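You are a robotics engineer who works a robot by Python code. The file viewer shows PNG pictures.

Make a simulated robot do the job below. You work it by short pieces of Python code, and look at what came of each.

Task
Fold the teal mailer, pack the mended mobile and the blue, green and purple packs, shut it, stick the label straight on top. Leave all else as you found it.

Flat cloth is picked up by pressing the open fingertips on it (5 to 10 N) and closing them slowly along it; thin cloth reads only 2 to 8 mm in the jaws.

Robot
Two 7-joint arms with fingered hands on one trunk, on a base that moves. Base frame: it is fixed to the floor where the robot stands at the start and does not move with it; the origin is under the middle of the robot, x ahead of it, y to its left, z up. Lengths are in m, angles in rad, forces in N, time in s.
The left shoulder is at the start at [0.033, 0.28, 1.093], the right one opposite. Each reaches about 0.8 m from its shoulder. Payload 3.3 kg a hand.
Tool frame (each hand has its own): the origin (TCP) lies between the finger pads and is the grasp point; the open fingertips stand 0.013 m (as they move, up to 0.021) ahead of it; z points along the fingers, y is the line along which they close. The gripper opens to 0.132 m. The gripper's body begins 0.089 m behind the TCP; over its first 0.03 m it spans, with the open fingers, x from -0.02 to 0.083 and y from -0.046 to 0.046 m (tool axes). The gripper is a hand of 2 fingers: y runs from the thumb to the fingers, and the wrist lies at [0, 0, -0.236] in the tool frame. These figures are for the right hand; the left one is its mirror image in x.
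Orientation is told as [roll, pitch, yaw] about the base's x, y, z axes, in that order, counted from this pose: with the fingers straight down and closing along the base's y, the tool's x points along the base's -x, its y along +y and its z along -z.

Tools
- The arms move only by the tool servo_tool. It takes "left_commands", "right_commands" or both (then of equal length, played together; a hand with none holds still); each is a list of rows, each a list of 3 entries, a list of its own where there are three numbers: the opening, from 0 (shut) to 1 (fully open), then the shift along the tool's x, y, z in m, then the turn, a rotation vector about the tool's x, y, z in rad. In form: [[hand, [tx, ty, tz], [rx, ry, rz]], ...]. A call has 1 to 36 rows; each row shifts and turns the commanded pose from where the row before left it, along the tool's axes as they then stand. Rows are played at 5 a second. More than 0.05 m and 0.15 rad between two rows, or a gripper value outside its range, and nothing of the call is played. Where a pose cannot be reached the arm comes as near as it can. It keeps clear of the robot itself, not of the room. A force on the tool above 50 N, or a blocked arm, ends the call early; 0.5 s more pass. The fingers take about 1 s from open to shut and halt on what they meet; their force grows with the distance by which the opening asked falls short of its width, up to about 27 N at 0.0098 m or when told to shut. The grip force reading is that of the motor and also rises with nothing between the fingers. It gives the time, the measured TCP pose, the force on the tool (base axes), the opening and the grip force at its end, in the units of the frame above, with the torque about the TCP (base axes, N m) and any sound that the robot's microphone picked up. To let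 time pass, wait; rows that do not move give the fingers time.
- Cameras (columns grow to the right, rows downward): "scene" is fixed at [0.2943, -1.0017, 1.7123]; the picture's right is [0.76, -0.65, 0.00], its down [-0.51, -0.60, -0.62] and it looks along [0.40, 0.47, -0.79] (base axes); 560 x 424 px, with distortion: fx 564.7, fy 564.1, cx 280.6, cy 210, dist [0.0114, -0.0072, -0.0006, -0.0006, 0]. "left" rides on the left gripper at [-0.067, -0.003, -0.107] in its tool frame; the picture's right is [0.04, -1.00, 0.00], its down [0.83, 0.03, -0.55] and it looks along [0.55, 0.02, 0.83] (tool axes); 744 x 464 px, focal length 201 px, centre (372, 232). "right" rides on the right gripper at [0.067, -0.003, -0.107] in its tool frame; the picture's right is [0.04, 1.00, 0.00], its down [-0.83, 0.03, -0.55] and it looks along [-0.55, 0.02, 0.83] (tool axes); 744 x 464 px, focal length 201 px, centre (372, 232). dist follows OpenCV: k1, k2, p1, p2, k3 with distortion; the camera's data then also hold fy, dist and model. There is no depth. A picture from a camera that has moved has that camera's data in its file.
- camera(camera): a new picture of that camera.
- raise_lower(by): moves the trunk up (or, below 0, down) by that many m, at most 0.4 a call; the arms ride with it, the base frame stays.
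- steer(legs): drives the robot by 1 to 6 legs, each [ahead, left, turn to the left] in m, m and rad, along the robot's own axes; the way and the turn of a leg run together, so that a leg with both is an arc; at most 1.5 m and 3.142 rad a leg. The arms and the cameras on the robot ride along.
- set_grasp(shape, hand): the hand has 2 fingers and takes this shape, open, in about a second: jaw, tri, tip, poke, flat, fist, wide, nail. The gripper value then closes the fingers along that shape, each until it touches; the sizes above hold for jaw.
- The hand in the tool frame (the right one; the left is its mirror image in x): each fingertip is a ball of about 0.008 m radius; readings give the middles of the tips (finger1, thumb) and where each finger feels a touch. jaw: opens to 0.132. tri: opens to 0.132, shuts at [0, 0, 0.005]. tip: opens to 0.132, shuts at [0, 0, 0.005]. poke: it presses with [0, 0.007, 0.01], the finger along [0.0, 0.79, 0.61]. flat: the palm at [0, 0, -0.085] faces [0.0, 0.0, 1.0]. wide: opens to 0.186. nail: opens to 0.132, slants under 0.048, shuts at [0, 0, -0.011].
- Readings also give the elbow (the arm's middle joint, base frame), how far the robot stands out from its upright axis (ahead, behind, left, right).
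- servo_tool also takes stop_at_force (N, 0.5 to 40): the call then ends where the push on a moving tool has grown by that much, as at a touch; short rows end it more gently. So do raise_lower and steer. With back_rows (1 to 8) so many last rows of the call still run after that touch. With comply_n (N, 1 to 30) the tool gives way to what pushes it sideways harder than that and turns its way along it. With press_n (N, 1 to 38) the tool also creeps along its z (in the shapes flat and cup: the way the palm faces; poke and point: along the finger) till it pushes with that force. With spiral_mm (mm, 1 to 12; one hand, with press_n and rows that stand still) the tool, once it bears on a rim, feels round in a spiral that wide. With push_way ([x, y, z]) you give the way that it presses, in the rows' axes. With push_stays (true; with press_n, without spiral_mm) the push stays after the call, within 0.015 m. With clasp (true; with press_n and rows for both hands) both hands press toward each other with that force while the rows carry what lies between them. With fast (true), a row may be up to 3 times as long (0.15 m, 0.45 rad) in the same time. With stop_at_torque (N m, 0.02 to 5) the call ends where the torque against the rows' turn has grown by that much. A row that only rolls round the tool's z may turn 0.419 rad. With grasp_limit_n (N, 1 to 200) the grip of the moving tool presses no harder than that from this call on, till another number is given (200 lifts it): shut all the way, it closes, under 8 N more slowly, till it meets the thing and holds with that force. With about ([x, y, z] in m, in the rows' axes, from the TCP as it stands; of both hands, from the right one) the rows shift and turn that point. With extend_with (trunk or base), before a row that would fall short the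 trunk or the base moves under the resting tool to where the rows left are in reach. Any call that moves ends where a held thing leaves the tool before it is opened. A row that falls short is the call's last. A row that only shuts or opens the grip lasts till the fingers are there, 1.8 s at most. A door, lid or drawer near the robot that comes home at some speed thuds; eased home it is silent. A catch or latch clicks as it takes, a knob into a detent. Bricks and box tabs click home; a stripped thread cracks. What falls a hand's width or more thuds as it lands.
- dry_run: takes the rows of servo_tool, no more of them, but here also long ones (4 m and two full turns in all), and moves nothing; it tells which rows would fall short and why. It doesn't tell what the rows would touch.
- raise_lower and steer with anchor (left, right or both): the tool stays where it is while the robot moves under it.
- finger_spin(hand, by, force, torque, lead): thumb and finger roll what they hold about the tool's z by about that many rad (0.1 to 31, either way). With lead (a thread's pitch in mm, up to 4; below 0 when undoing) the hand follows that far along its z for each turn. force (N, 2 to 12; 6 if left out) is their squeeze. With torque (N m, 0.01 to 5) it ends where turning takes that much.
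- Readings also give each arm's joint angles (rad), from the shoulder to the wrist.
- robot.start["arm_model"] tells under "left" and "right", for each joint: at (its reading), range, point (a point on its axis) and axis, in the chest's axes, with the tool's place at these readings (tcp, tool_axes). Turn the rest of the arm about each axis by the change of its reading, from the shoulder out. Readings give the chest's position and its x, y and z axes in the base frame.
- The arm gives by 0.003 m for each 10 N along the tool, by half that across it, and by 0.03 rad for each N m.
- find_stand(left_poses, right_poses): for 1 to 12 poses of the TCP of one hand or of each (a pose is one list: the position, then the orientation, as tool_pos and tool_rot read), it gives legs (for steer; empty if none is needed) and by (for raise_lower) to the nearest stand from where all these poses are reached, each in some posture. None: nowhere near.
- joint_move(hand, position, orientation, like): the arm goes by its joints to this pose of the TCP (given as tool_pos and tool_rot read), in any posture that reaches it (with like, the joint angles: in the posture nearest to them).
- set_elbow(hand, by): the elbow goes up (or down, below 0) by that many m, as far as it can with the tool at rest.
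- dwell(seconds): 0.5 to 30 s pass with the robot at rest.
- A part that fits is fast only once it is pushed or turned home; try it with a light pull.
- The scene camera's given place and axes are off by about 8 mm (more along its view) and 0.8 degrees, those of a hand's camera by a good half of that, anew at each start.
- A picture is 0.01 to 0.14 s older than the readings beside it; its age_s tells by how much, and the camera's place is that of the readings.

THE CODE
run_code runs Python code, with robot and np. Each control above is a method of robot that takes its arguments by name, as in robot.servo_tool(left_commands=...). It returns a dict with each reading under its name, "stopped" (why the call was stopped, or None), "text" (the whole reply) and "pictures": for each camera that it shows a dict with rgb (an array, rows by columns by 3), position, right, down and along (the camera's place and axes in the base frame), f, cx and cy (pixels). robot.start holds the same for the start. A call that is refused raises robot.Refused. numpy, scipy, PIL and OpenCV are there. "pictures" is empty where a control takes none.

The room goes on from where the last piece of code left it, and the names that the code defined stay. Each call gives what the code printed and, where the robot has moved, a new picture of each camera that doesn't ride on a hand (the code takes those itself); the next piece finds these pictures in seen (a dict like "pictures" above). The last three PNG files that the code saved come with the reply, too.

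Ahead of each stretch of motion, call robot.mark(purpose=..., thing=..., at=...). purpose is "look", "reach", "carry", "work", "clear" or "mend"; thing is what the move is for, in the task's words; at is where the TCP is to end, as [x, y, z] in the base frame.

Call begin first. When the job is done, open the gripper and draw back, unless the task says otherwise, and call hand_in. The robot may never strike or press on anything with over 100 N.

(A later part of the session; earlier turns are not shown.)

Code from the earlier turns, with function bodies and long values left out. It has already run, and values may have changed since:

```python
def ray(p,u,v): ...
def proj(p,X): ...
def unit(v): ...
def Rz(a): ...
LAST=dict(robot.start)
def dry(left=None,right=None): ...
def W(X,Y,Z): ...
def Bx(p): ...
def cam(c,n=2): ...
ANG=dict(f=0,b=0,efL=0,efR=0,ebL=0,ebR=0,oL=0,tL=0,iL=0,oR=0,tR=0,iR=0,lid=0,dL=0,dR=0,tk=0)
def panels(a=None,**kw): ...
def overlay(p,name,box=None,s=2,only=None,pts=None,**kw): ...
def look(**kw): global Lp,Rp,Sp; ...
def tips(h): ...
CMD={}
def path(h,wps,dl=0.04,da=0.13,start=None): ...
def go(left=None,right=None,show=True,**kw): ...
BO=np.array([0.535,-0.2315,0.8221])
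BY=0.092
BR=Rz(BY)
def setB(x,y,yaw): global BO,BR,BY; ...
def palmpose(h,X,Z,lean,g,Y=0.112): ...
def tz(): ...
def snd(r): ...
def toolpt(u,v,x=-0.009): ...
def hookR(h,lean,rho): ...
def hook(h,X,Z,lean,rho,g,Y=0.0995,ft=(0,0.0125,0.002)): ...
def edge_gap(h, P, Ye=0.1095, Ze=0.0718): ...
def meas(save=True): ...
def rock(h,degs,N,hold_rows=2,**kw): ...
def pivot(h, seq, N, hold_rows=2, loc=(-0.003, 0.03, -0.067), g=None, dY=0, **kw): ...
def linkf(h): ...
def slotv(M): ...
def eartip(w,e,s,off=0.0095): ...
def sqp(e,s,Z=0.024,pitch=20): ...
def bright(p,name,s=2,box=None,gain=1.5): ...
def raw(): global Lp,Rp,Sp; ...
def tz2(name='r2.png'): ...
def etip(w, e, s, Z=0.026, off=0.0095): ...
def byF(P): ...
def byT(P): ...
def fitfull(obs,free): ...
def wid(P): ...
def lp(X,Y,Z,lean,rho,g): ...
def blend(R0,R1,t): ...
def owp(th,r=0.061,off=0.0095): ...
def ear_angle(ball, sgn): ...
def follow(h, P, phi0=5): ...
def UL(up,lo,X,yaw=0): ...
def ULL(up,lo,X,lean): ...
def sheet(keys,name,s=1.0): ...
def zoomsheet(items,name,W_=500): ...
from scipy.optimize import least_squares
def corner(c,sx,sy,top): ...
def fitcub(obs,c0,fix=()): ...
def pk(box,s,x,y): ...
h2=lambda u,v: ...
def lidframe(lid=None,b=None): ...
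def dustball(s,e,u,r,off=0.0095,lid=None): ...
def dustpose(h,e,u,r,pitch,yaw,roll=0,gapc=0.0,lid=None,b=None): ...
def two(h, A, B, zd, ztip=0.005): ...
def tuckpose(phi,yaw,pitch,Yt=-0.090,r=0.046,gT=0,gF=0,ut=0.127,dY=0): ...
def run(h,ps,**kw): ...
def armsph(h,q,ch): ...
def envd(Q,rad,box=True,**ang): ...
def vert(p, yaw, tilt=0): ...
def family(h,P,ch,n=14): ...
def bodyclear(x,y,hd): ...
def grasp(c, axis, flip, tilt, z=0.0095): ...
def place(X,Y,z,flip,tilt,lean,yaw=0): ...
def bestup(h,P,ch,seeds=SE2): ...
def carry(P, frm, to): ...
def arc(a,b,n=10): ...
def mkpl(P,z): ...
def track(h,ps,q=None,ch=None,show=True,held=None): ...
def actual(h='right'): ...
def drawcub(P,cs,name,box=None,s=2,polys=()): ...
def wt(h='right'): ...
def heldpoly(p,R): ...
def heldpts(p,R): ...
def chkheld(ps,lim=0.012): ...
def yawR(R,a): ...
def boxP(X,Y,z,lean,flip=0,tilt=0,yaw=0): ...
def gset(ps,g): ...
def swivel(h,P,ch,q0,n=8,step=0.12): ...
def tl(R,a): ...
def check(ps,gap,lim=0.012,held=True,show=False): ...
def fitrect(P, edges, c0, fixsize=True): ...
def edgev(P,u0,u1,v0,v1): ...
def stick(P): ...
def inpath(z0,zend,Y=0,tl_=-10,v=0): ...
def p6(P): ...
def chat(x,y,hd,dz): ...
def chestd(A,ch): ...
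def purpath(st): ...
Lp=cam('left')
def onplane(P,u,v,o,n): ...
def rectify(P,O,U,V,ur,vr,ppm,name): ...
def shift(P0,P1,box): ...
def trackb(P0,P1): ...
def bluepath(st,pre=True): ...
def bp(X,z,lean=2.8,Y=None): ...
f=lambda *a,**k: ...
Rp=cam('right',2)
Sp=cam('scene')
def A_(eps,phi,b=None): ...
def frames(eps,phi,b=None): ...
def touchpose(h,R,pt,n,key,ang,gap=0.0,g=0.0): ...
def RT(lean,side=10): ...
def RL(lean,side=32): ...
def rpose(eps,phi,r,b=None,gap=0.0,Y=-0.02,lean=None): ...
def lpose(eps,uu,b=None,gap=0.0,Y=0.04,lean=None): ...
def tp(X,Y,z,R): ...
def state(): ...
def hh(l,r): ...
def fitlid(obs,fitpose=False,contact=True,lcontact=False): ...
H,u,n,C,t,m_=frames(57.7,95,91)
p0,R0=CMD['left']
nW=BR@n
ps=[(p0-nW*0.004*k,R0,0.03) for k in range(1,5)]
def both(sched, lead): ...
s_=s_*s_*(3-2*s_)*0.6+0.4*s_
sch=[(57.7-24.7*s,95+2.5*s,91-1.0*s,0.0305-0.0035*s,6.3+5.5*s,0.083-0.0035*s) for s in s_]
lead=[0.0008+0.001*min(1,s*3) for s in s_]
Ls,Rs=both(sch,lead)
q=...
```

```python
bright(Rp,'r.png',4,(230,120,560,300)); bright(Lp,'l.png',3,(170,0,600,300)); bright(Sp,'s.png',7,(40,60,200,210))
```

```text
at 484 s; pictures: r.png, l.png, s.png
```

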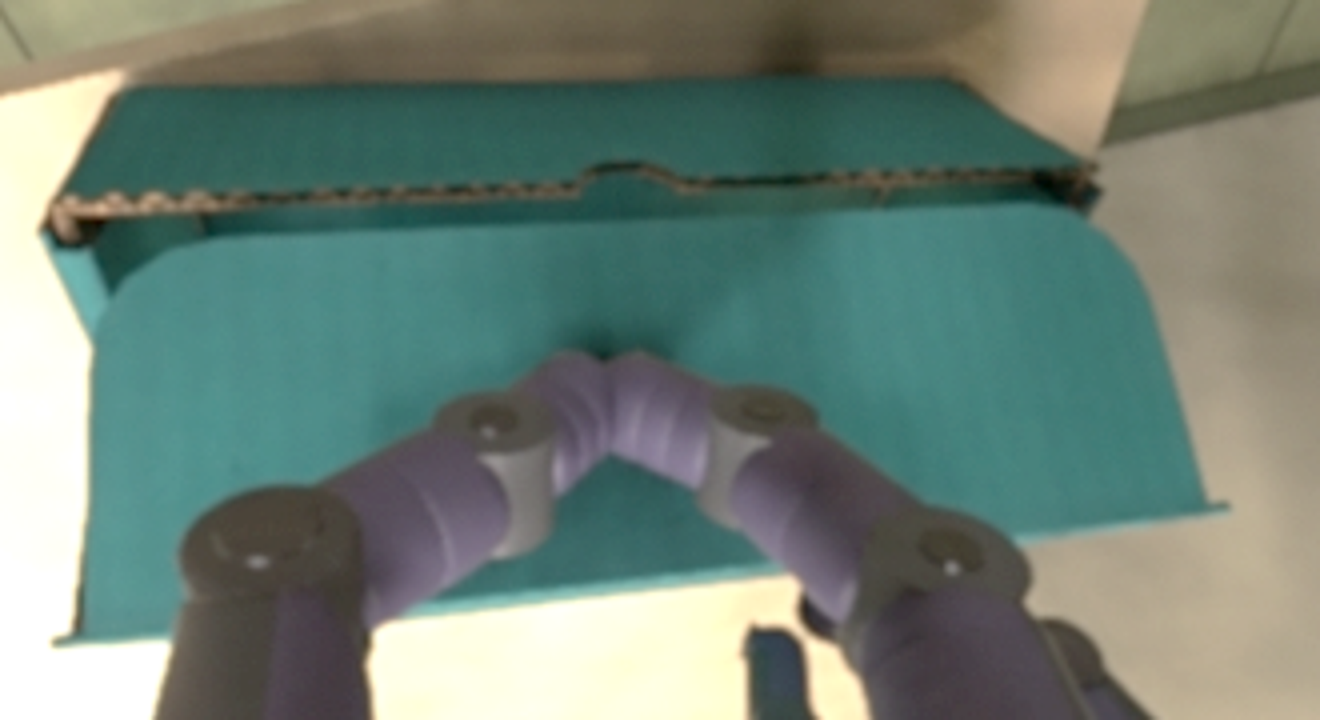

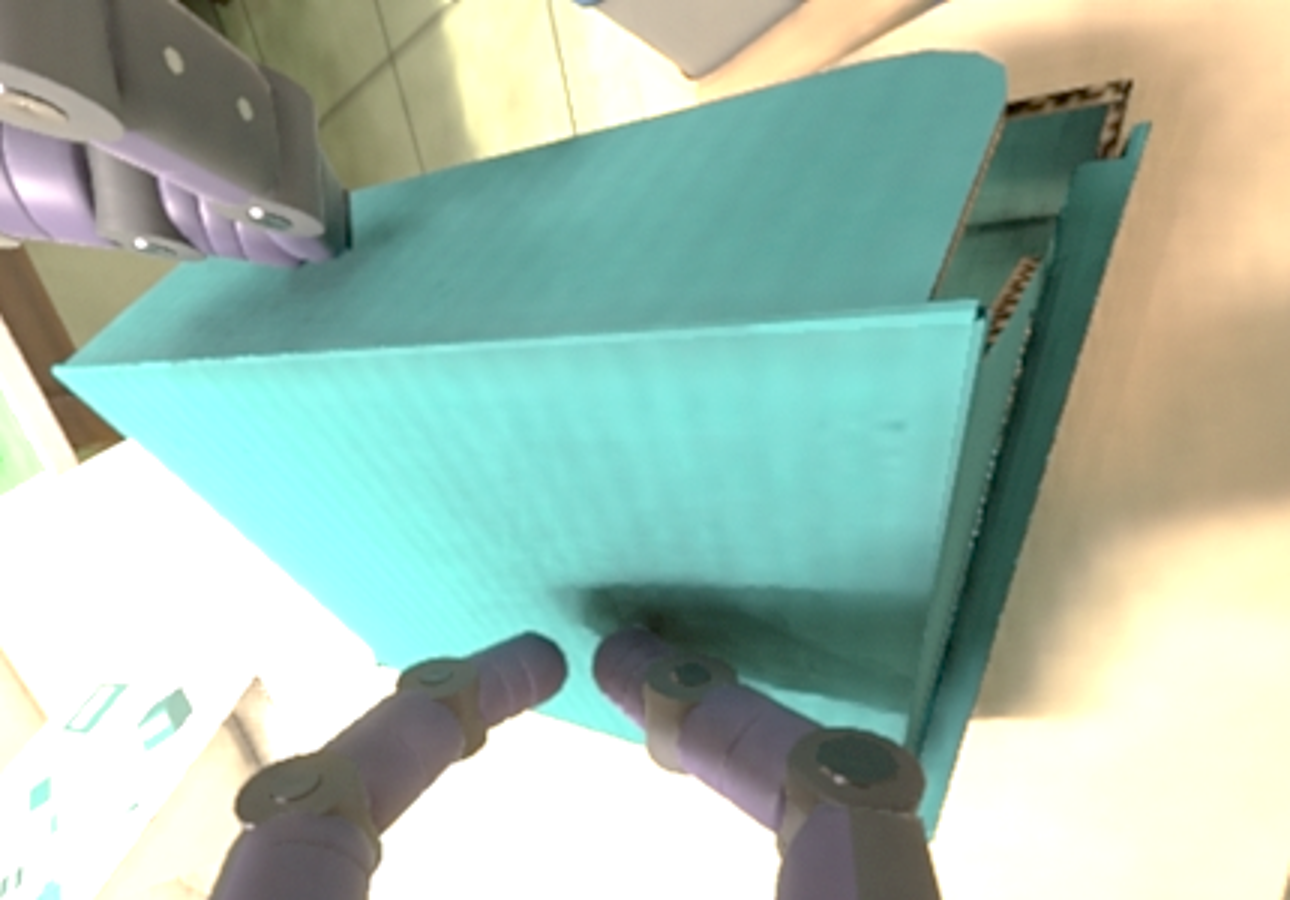

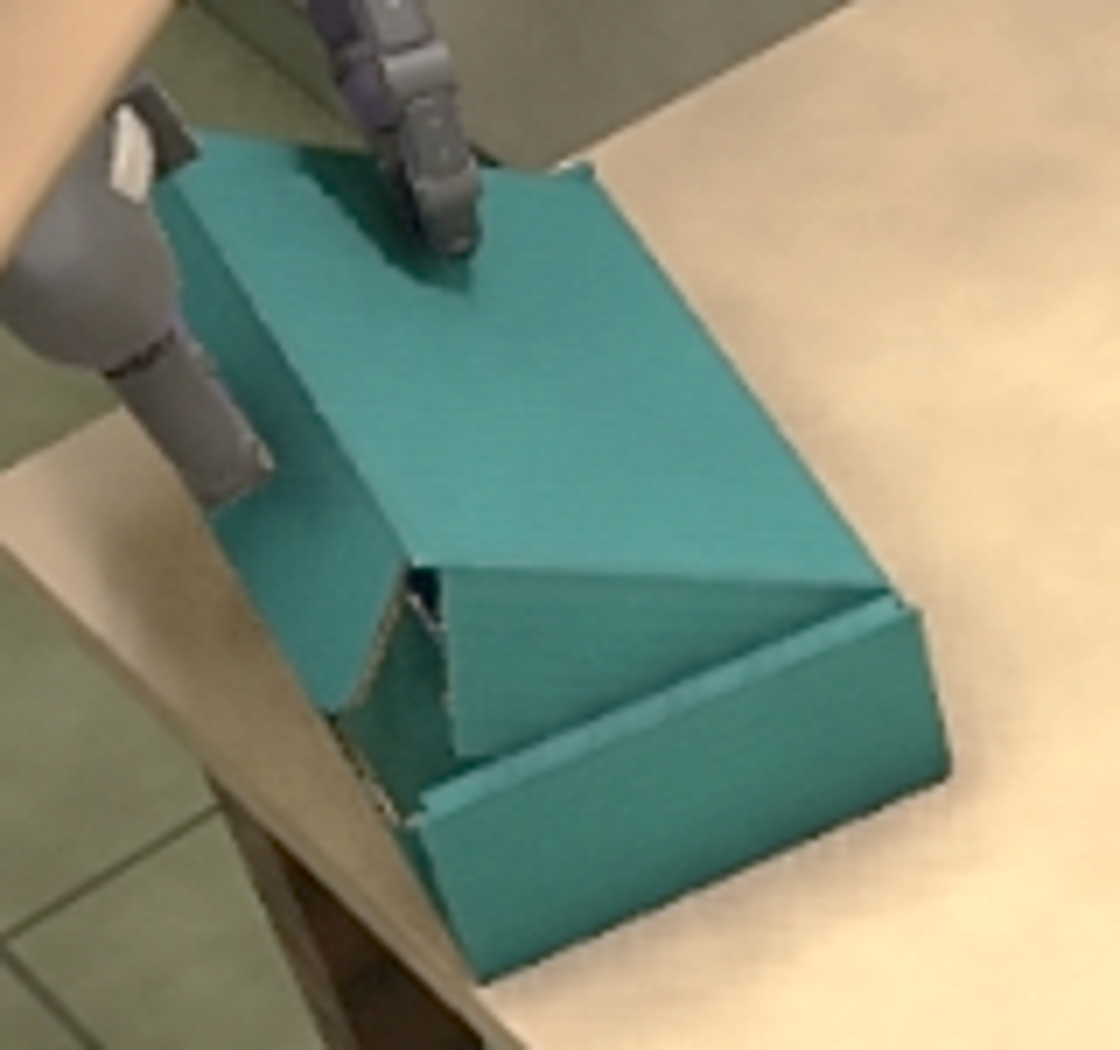

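```python
def px(u,v,s,o): return (u/s-0.5+o[0],v/s-0.5+o[1])
oR=(230,120); oL=(170,0); oS=(40,60)
obs=[(Rp,'f',(0,1),*px(130,88,4,oR)),(Rp,'f',(0,1),*px(940,79,4,oR)),(Rp,'f',3,*px(60,207,4,oR)),(Rp,'f',2,*px(1090,168,4,oR)),
(Rp,'tk',(3,4),*px(260,239,4,oR)),(Rp,'tk',(3,4),*px(1020,205,4,oR)),(Rp,'lid',3,*px(55,640,4,oR)),(Rp,'lid',2,*px(1226,506,4,oR)),
(Lp,'lid',3,*px(57,370,3,oL)),(Lp,'lid',(2,3),*px(960,310,3,oL)),(Lp,'f',2,*px(1122,90,3,oL)),(Lp,'tk',(3,4),*px(400,179,3,oL)),(Lp,'tk',(3,4),*px(880,64,3,oL)),
(Sp,'oR',0,*px(483,983,7,oS)),(Sp,'oR',1,*px(948,772,7,oS)),(Sp,'lid',3,*px(415,564,7,oS)),(Sp,'lid',0,*px(886,591,7,oS))]
fitlid(obs,fitpose=True)
overlay(Rp,'r.png',(230,120,560,300),4); overlay(Lp,'l.png',(170,0,600,300),3); overlay(Sp,'s.png',(40,60,200,210),7)
```

```text
[ 0.592  -0.1286 -0.1414 90.7143 30.8107 89.2347] res [-0.8 -2.  -0.7  2.4 -0.7  5.2 -0.6 -2.4 -0.1 -1.4 -4.6  1.3 -1.2 -3.8 -0.3  1.9 -1.8  0.7  0.8 -0.9 -0.2  0.9  0.2 -0.1 -0.1  1.6 -1.1  1.8]
{'b': 90.7, 'eps': 30.8, 'phi': 89.2, 'C': array([-0.0504,  0.    ,  0.1447]), 'tip': array([-0.0845,  0.    ,  0.0894]), 'right': (0.0248, 0.0121), 'left': (0.0839, 0.0164)}
at 484 s; pictures: r.png, l.png, s.png
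```

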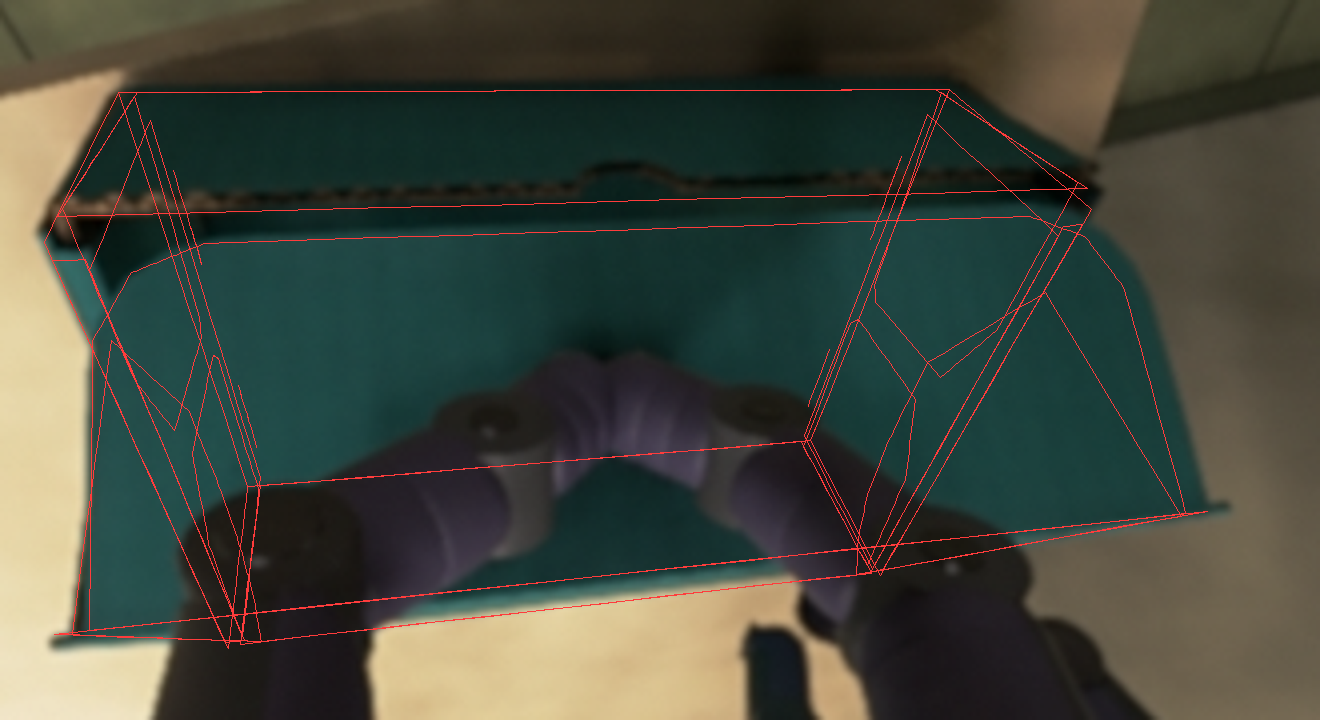

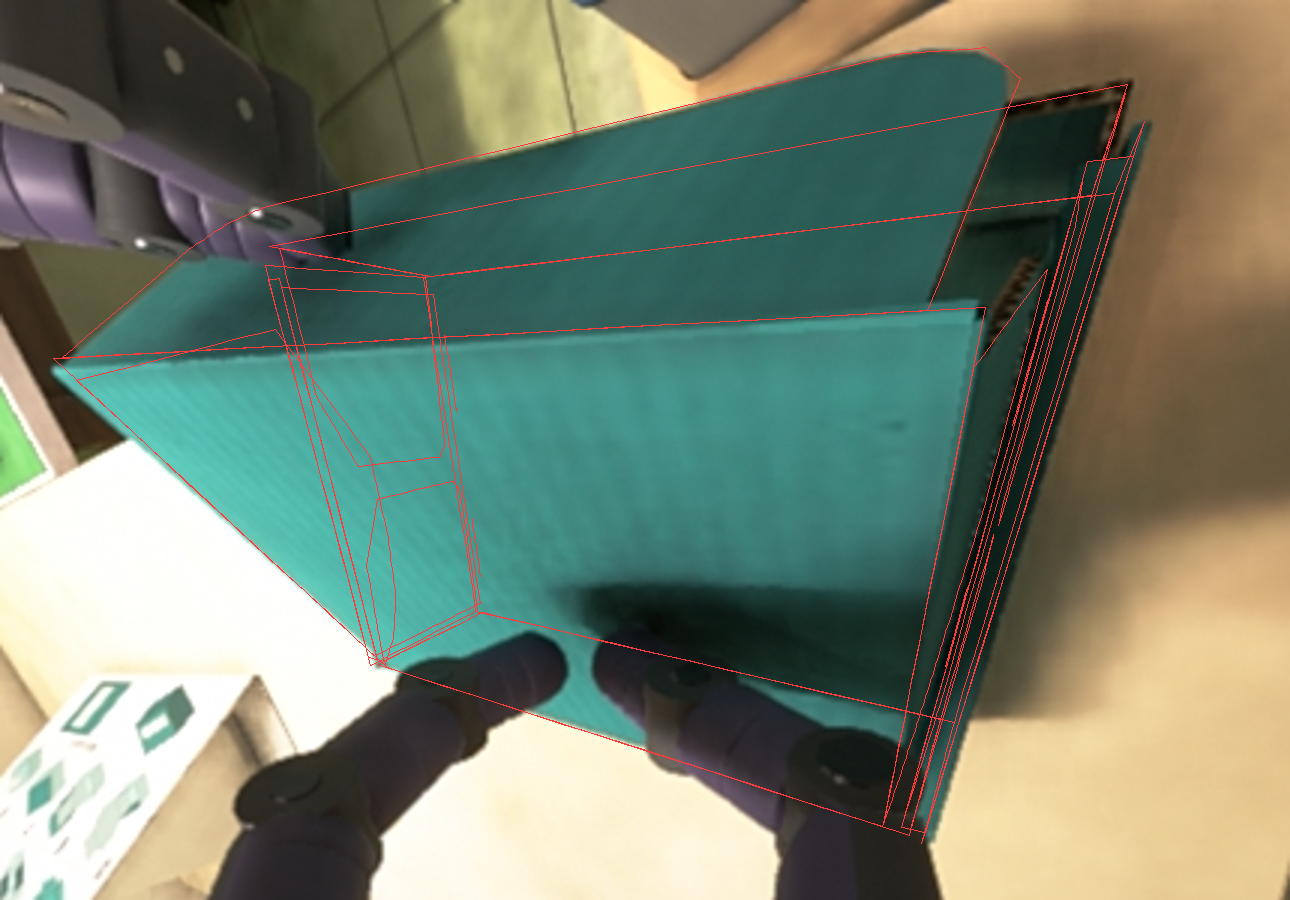

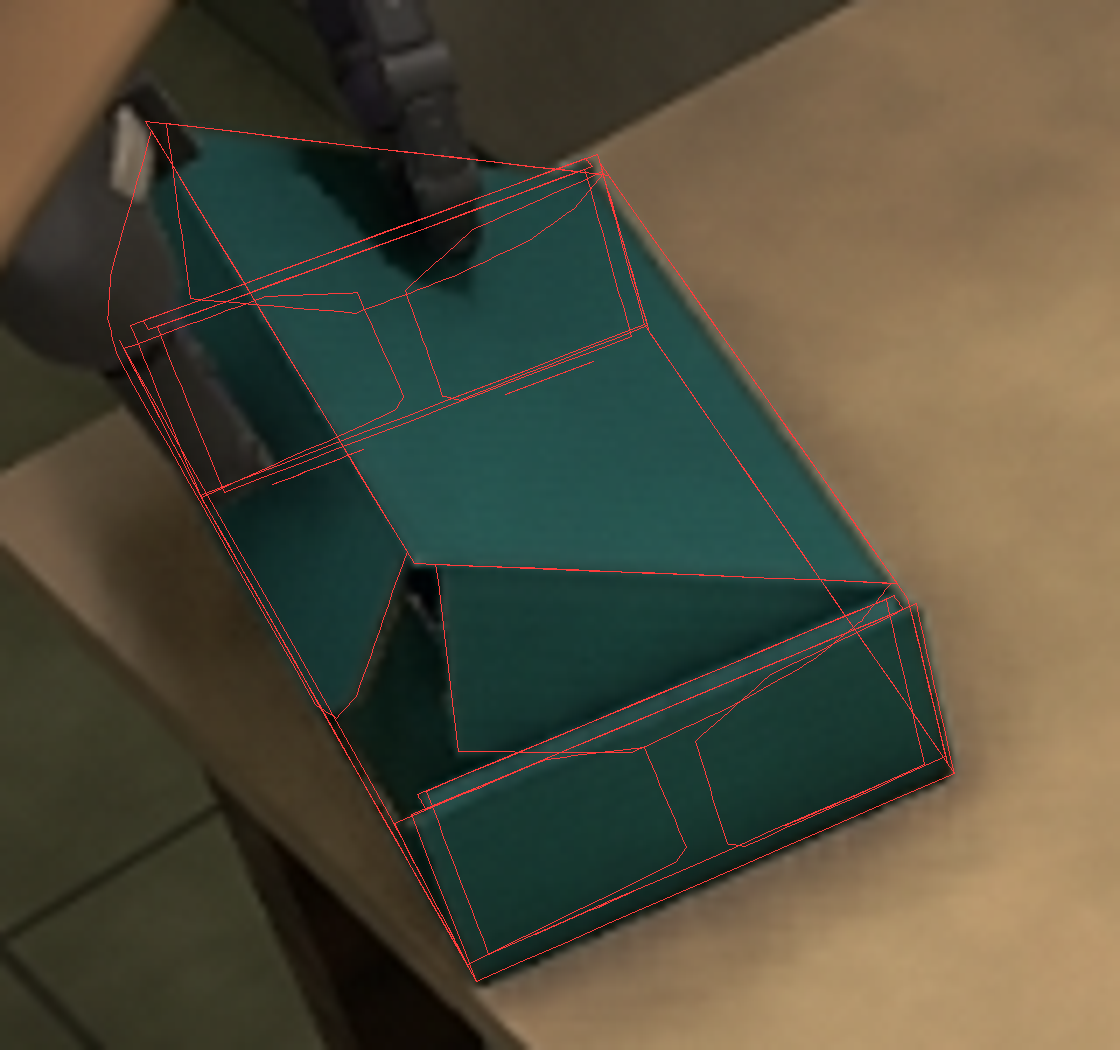

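```python
pl,Rl=CMD['left']; pr,Rr=CMD['right']
fl=[0.5,0.8,1,1,1,1]; fr=[0.1,0.3,0.55,0.8,1,1]
Ls=[(pl+BR@np.array([-0.0013,0,-0.0018])*f,Rl,0.03) for f in fl]
Rs=[(pr+BR@np.array([0.0072,0.003,-0.0006])*f,Rr,0.0) for f in fr]
robot.mark(purpose='work',thing='teal mailer tuck flap',at=[float(x) for x in Rs[-1][0]])
r=go(Ls,Rs,stop_at_force=14)
ANG.update(A_(30.3,100,90.7)); Lp=cam('left'); Rp=cam('right'); Sp=cam('scene')
overlay(Rp,'r.png',(230,120,560,300),4); overlay(Lp,'l.png',(170,0,600,300),3); overlay(Sp,'s.png',(40,60,200,210),7); print(state())
```

```text
t 485.3 stopped: None
  left [0.607, -0.086, 0.9523] [0.558, -0.06, 2.977] F [-0.8, -0.2, -0.6] gap 0.0048 g 0.1 q [ 1.7   0.09 -1.91  1.2  -0.88  0.63  0.95]
  right [0.5243, -0.1364, 0.9553] [0.174, -0.201, -0.149] F [-2.6, -0.6, 1.7] gap 0.0 g 27.2 q [ 1.96 -0.06 -1.88  2.08 -1.16 -0.09  2.45]
  > left_touch: [-, [-0.0053, -0.0141, 0.0151]]
  > left joints allow a turn about the tool's z of: [4.538, -2.443]
  > right joints allow a turn about the tool's z of: [0.524, -4.712]
  err left [-0.001   0.0018  0.0004] 0.005 tips [array([0.0084, 0.0337, 0.1314]), array([0.008 , 0.0517, 0.1198])]
  err right [-0.0023 -0.0013  0.0003] 0.014 tips [array([-0.0652, -0.0118,  0.1287]), array([-0.0648, -0.0215,  0.1291])]
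{'b': 90.7, 'eps': 30.3, 'phi': 100, 'C': array([-0.0511,  0.    ,  0.1437]), 'tip': array([-0.0736,  0.    ,  0.0827]), 'right': (0.0187, 0.008), 'left': (0.0847, 0.0143)}
at 485 s; pictures: scene, r.png, l.png, s.png
```

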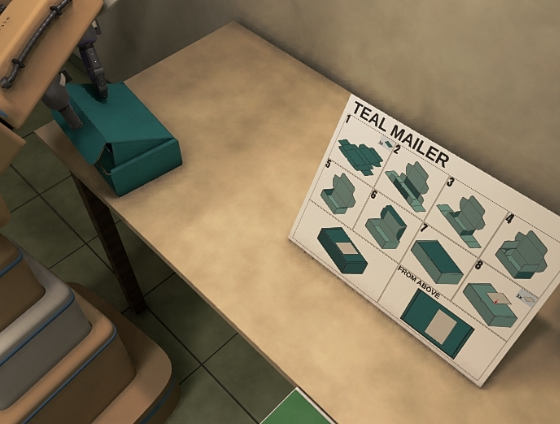

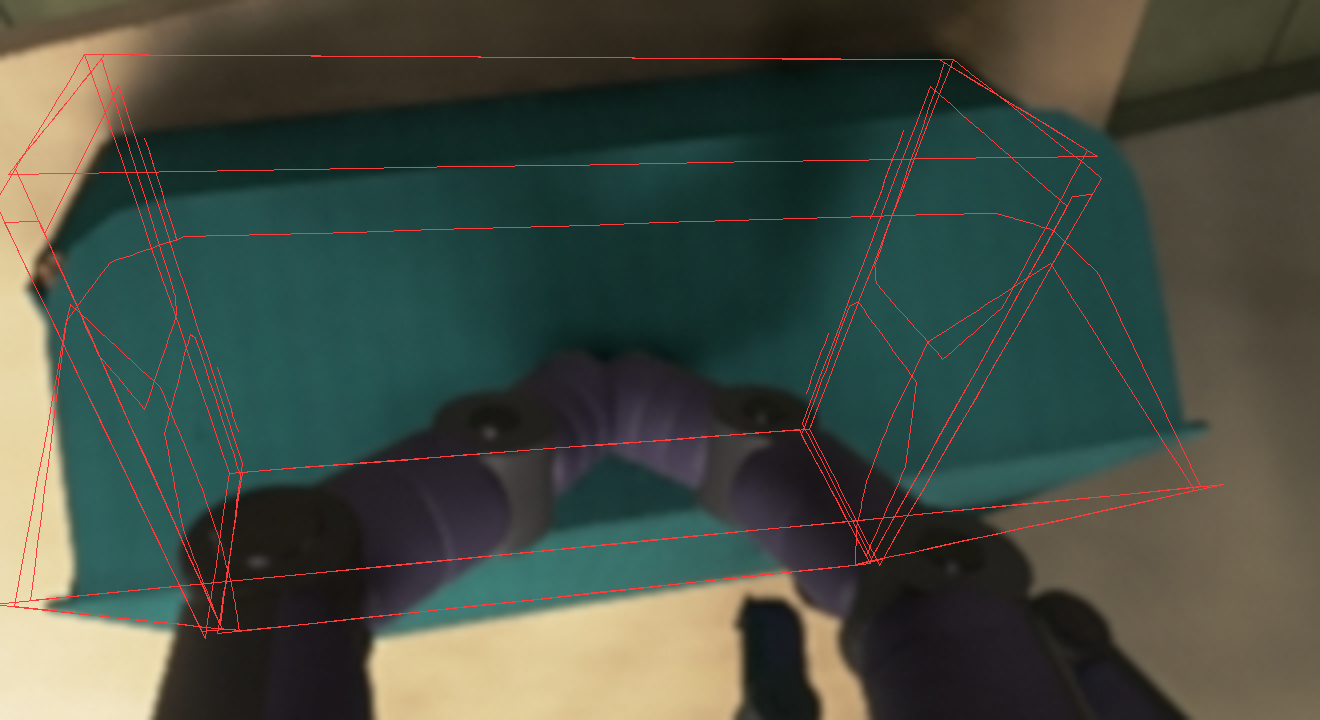

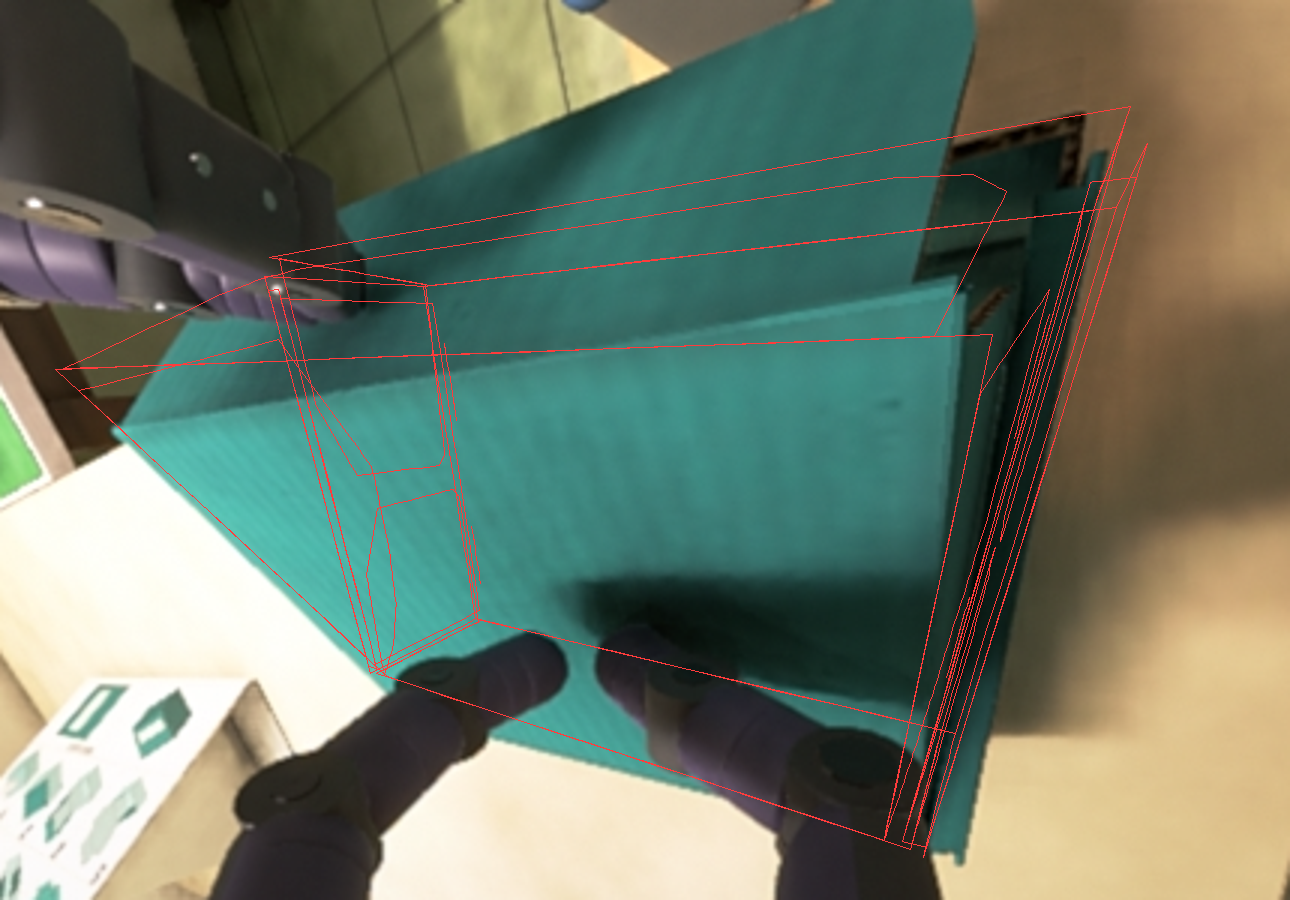

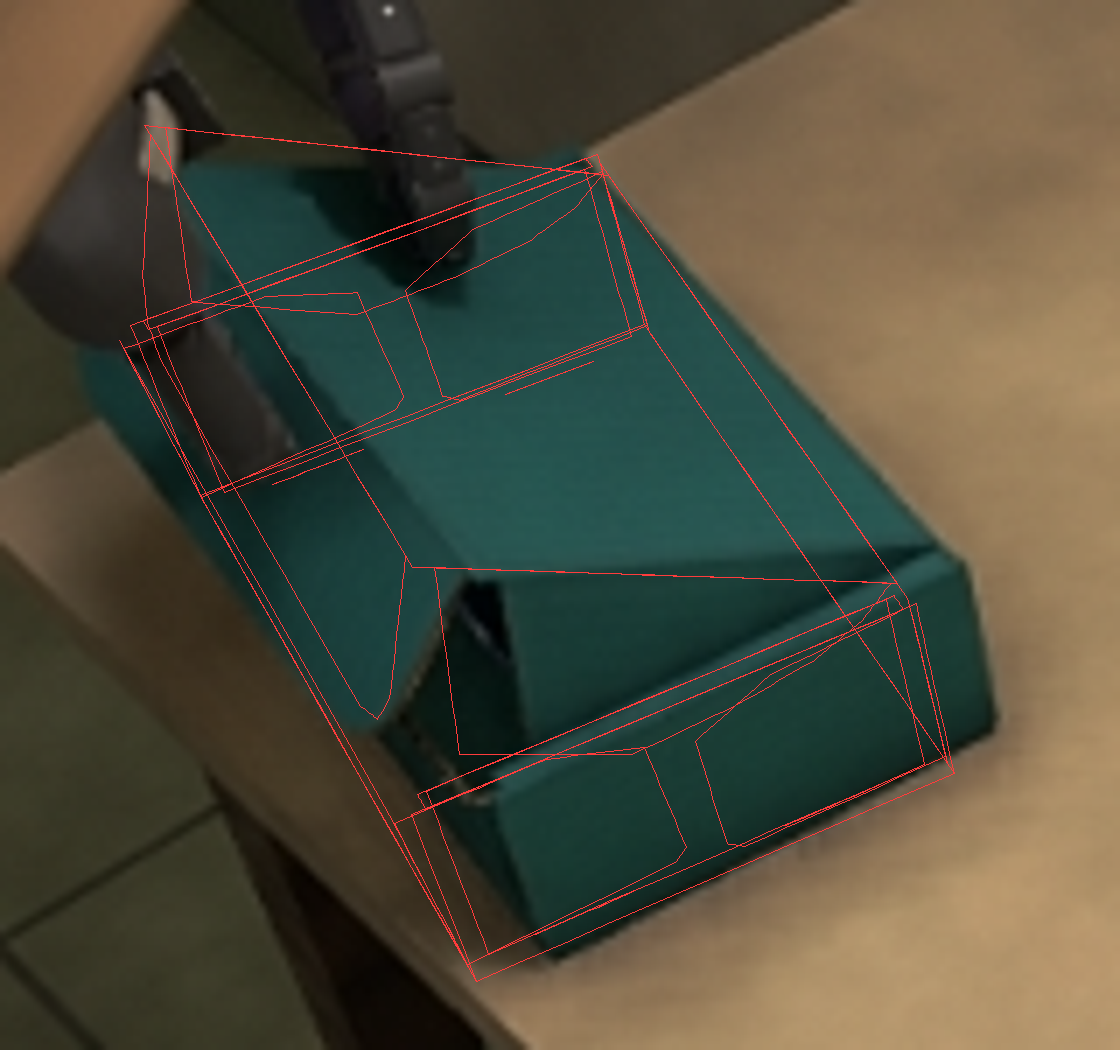

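```python
obs=[(Rp,'f',(0,1),*px(130,133,4,oR)),(Rp,'f',(0,1),*px(930,56,4,oR)),
(Rp,'tk',(3,4),*px(220,190,4,oR)),(Rp,'tk',(3,4),*px(1020,110,4,oR)),(Rp,'lid',3,*px(48,605,4,oR)),(Rp,'lid',2,*px(1205,426,4,oR)),
(Lp,'lid',3,*px(115,430,3,oL)),(Lp,'lid',(2,3),*px(940,284,3,oL)),(Lp,'f',2,*px(1078,120,3,oL)),(Lp,'tk',(3,4),*px(400,186,3,oL)),(Lp,'tk',(3,4),*px(800,14,3,oL)),(Lp,'oL',2,*px(962,860,3,oL)),
(Sp,'oR',0,*px(553,960,7,oS)),(Sp,'oR',1,*px(997,722,7,oS)),(Sp,'lid',3,*px(470,572,7,oS)),(Sp,'lid',0,*px(938,545,7,oS))]
setB(0.601,-0.125,-0.05); ANG.update(A_(27,75,90))
fitlid(obs,fitpose=True); print(tips('right'),tips('left'))
overlay(Rp,'r.png',(230,120,560,300),4); overlay(Lp,'l.png',(170,0,600,300),3); overlay(Sp,'s.png',(40,60,200,210),7)
```

```text
[ 0.6028 -0.1272 -0.0487 91.8646 26.1226 75.2118] res [-1.  -0.9 -1.2 -0.3 -3.2  0.2 -3.   1.2  0.6 -1.9 -0.6  3.8 -0.8  0.6  0.  -0.2  3.  -0.  -0.2  0.8  0.3  0.8  0.7  0.4 -1.   0. ]
{'b': 91.9, 'eps': 26.1, 'phi': 75.2, 'C': array([-0.0576,  0.    ,  0.1343]), 'tip': array([-0.1001,  0.    ,  0.0851]), 'right': (0.0168, 0.0112), 'left': (0.0883, 0.0181)}
[array([-0.0767, -0.0076,  0.1287]), array([-0.0773, -0.0173,  0.1291])] [array([0.0007, 0.0309, 0.1314]), array([0.002 , 0.0489, 0.1198])]
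at 485 s; pictures: r.png, l.png, s.png
```

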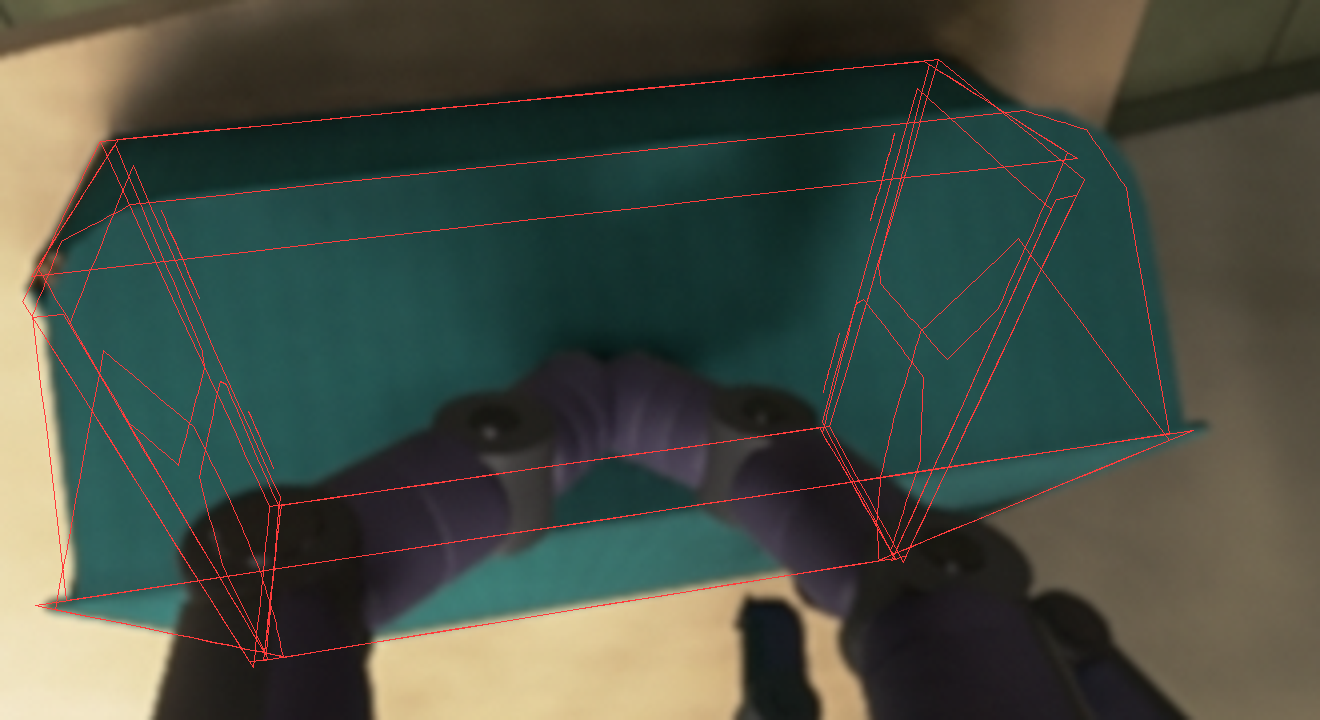

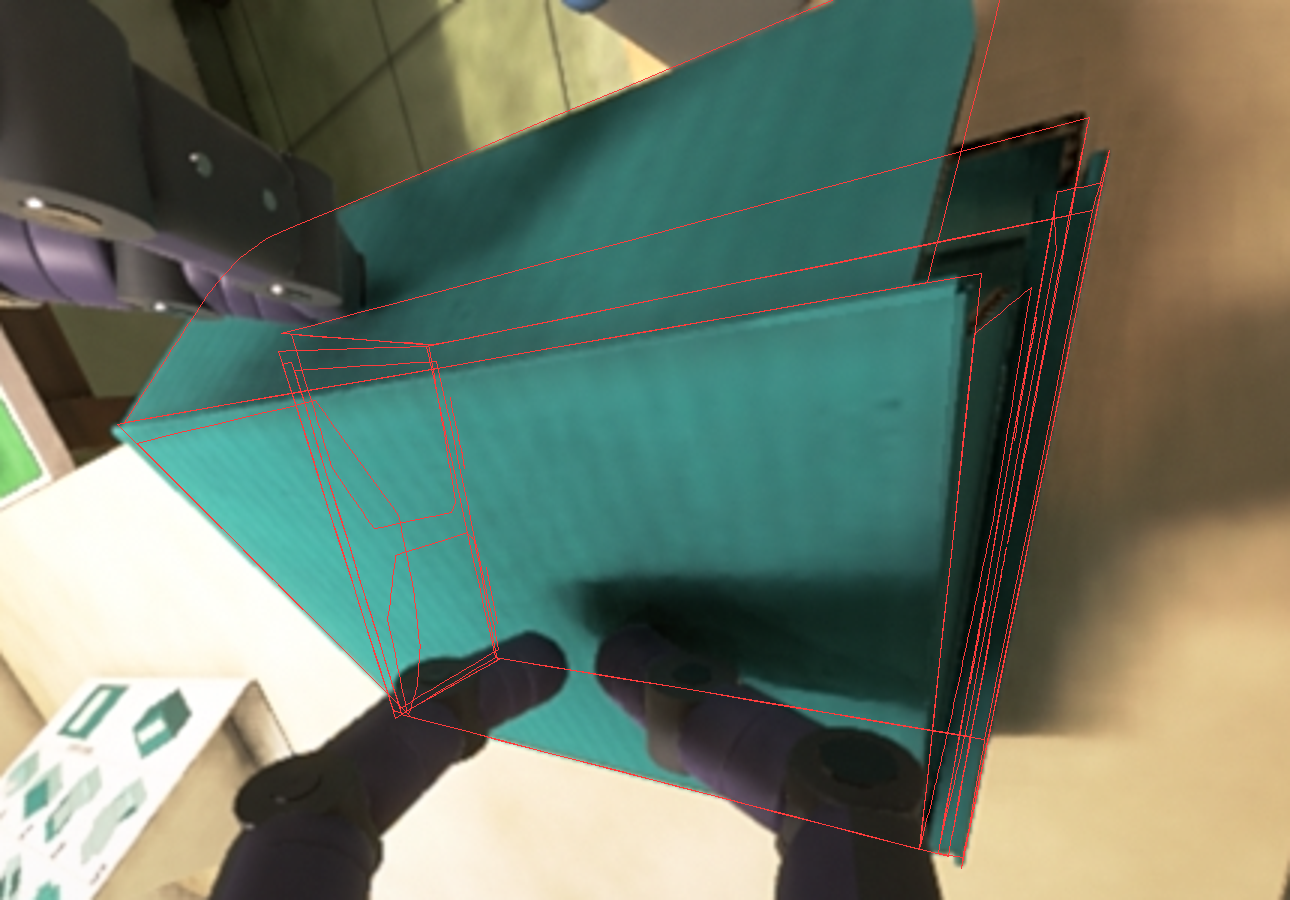

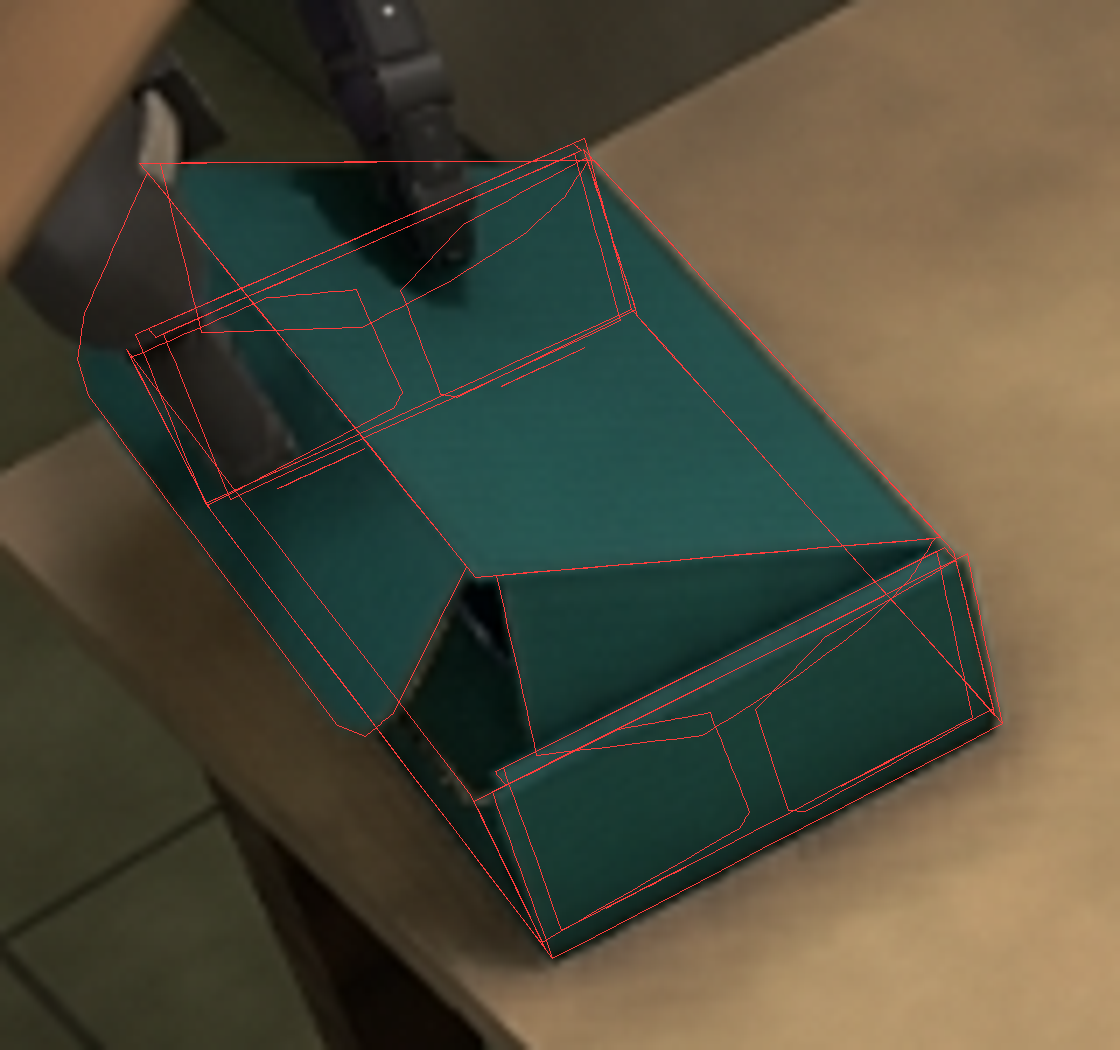

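```python
def RTp(X,Y,z,lean): R=RT(lean); return (W(X,Y,z)-R@np.array([0,0,0.0044]),R,0.0)
pl,Rl=CMD['left']; H,u,n,C,t,m_=frames(26.1,75,91.9)
Rs=path('right',[(*RTp(-0.084,-0.010,0.137,11),2),(*RTp(-0.098,0.0,0.145,9),2),(*RTp(-0.111,0.010,0.141,7),3)])
Ls=[(pl+BR@n*0.005*min(1,(k+1)/4),Rl,0.03) for k in range(len(Rs))]
print([hh(l,q) for l,q in zip(Ls,Rs)], hh(Ls[-1],RTp(-0.074,0.012,0.107,12)))
r=dry(Ls,Rs)
if 'every row' in r['text']:
    robot.mark(purpose='mend',thing='teal mailer tuck flap',at=[float(x) for x in Rs[-1][0]])
    r=go(Ls,Rs)
    ANG.update(A_(30,58,91.9)); Lp=cam('left'); Rp=cam('right'); Sp=cam('scene')
    overlay(Rp,'r.png',(230,120,560,300),4); overlay(Lp,'l.png',(170,0,600,300),3); overlay(Sp,'s.png',(40,60,200,210),7); print(state())
```

```text
[(0.068, 'Fmid', 'Fmid'), (0.07, 'cam', 'Fprox'), (0.068, 'cam', 'Fprox'), (0.067, 'cam', 'Fprox'), (0.067, 'cam', 'Fprox'), (0.067, 'cam', 'Fprox'), (0.067, 'cam', 'Fprox')] (0.057, 'cam', 'palm')
DRY 7 every row is in reach
left fingertips at the last pose, as now bent (base frame): [[0.608, -0.098, 0.958], [0.61, -0.08, 0.946]]
right fingertips at the last pose, as now bent (base frame): [[0.492, -0.108, 0.964], [0.491, -0.117, 0.964]]
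t 487.0 stopped: None
  left [0.6108, -0.0873, 0.9556] [0.558, -0.058, 2.977] F [1.4, -0.4, 1.6] gap 0.0031 g 0.1 q [ 1.71  0.08 -1.91  1.18 -0.89  0.65  0.94]
  right [0.4919, -0.1118, 0.9683] [0.176, -0.126, -0.041] F [0.1, -0.3, 0.1] gap 0.0 g 27.1 q [ 1.98 -0.09 -1.82  2.06 -1.12  0.    2.38]
  > left_touch: [-, [-0.0048, -0.0114, 0.0146]]
  > left joints allow a turn about the tool's z of: [4.538, -2.443]
  > right joints allow a turn about the tool's z of: [0.698, -4.538]
  err left [ 0.0006  0.0007 -0.0008] 0.006 tips [array([0.0046, 0.0298, 0.1347]), array([0.0059, 0.0463, 0.1235])]
  err right [0.     0.0008 0.0009] 0.008 tips [array([-0.1112,  0.0155,  0.1417]), array([-0.1107,  0.0058,  0.1421])]
{'b': 91.9, 'eps': 30.0, 'phi': 58, 'C': array([-0.0529,  0.    ,  0.143 ]), 'tip': array([-0.1103,  0.    ,  0.1124]), 'right': (0.0517, 0.0263), 'left': (0.0877, 0.0171)}
at 487 s; pictures: scene, r.png, l.png, s.png
```

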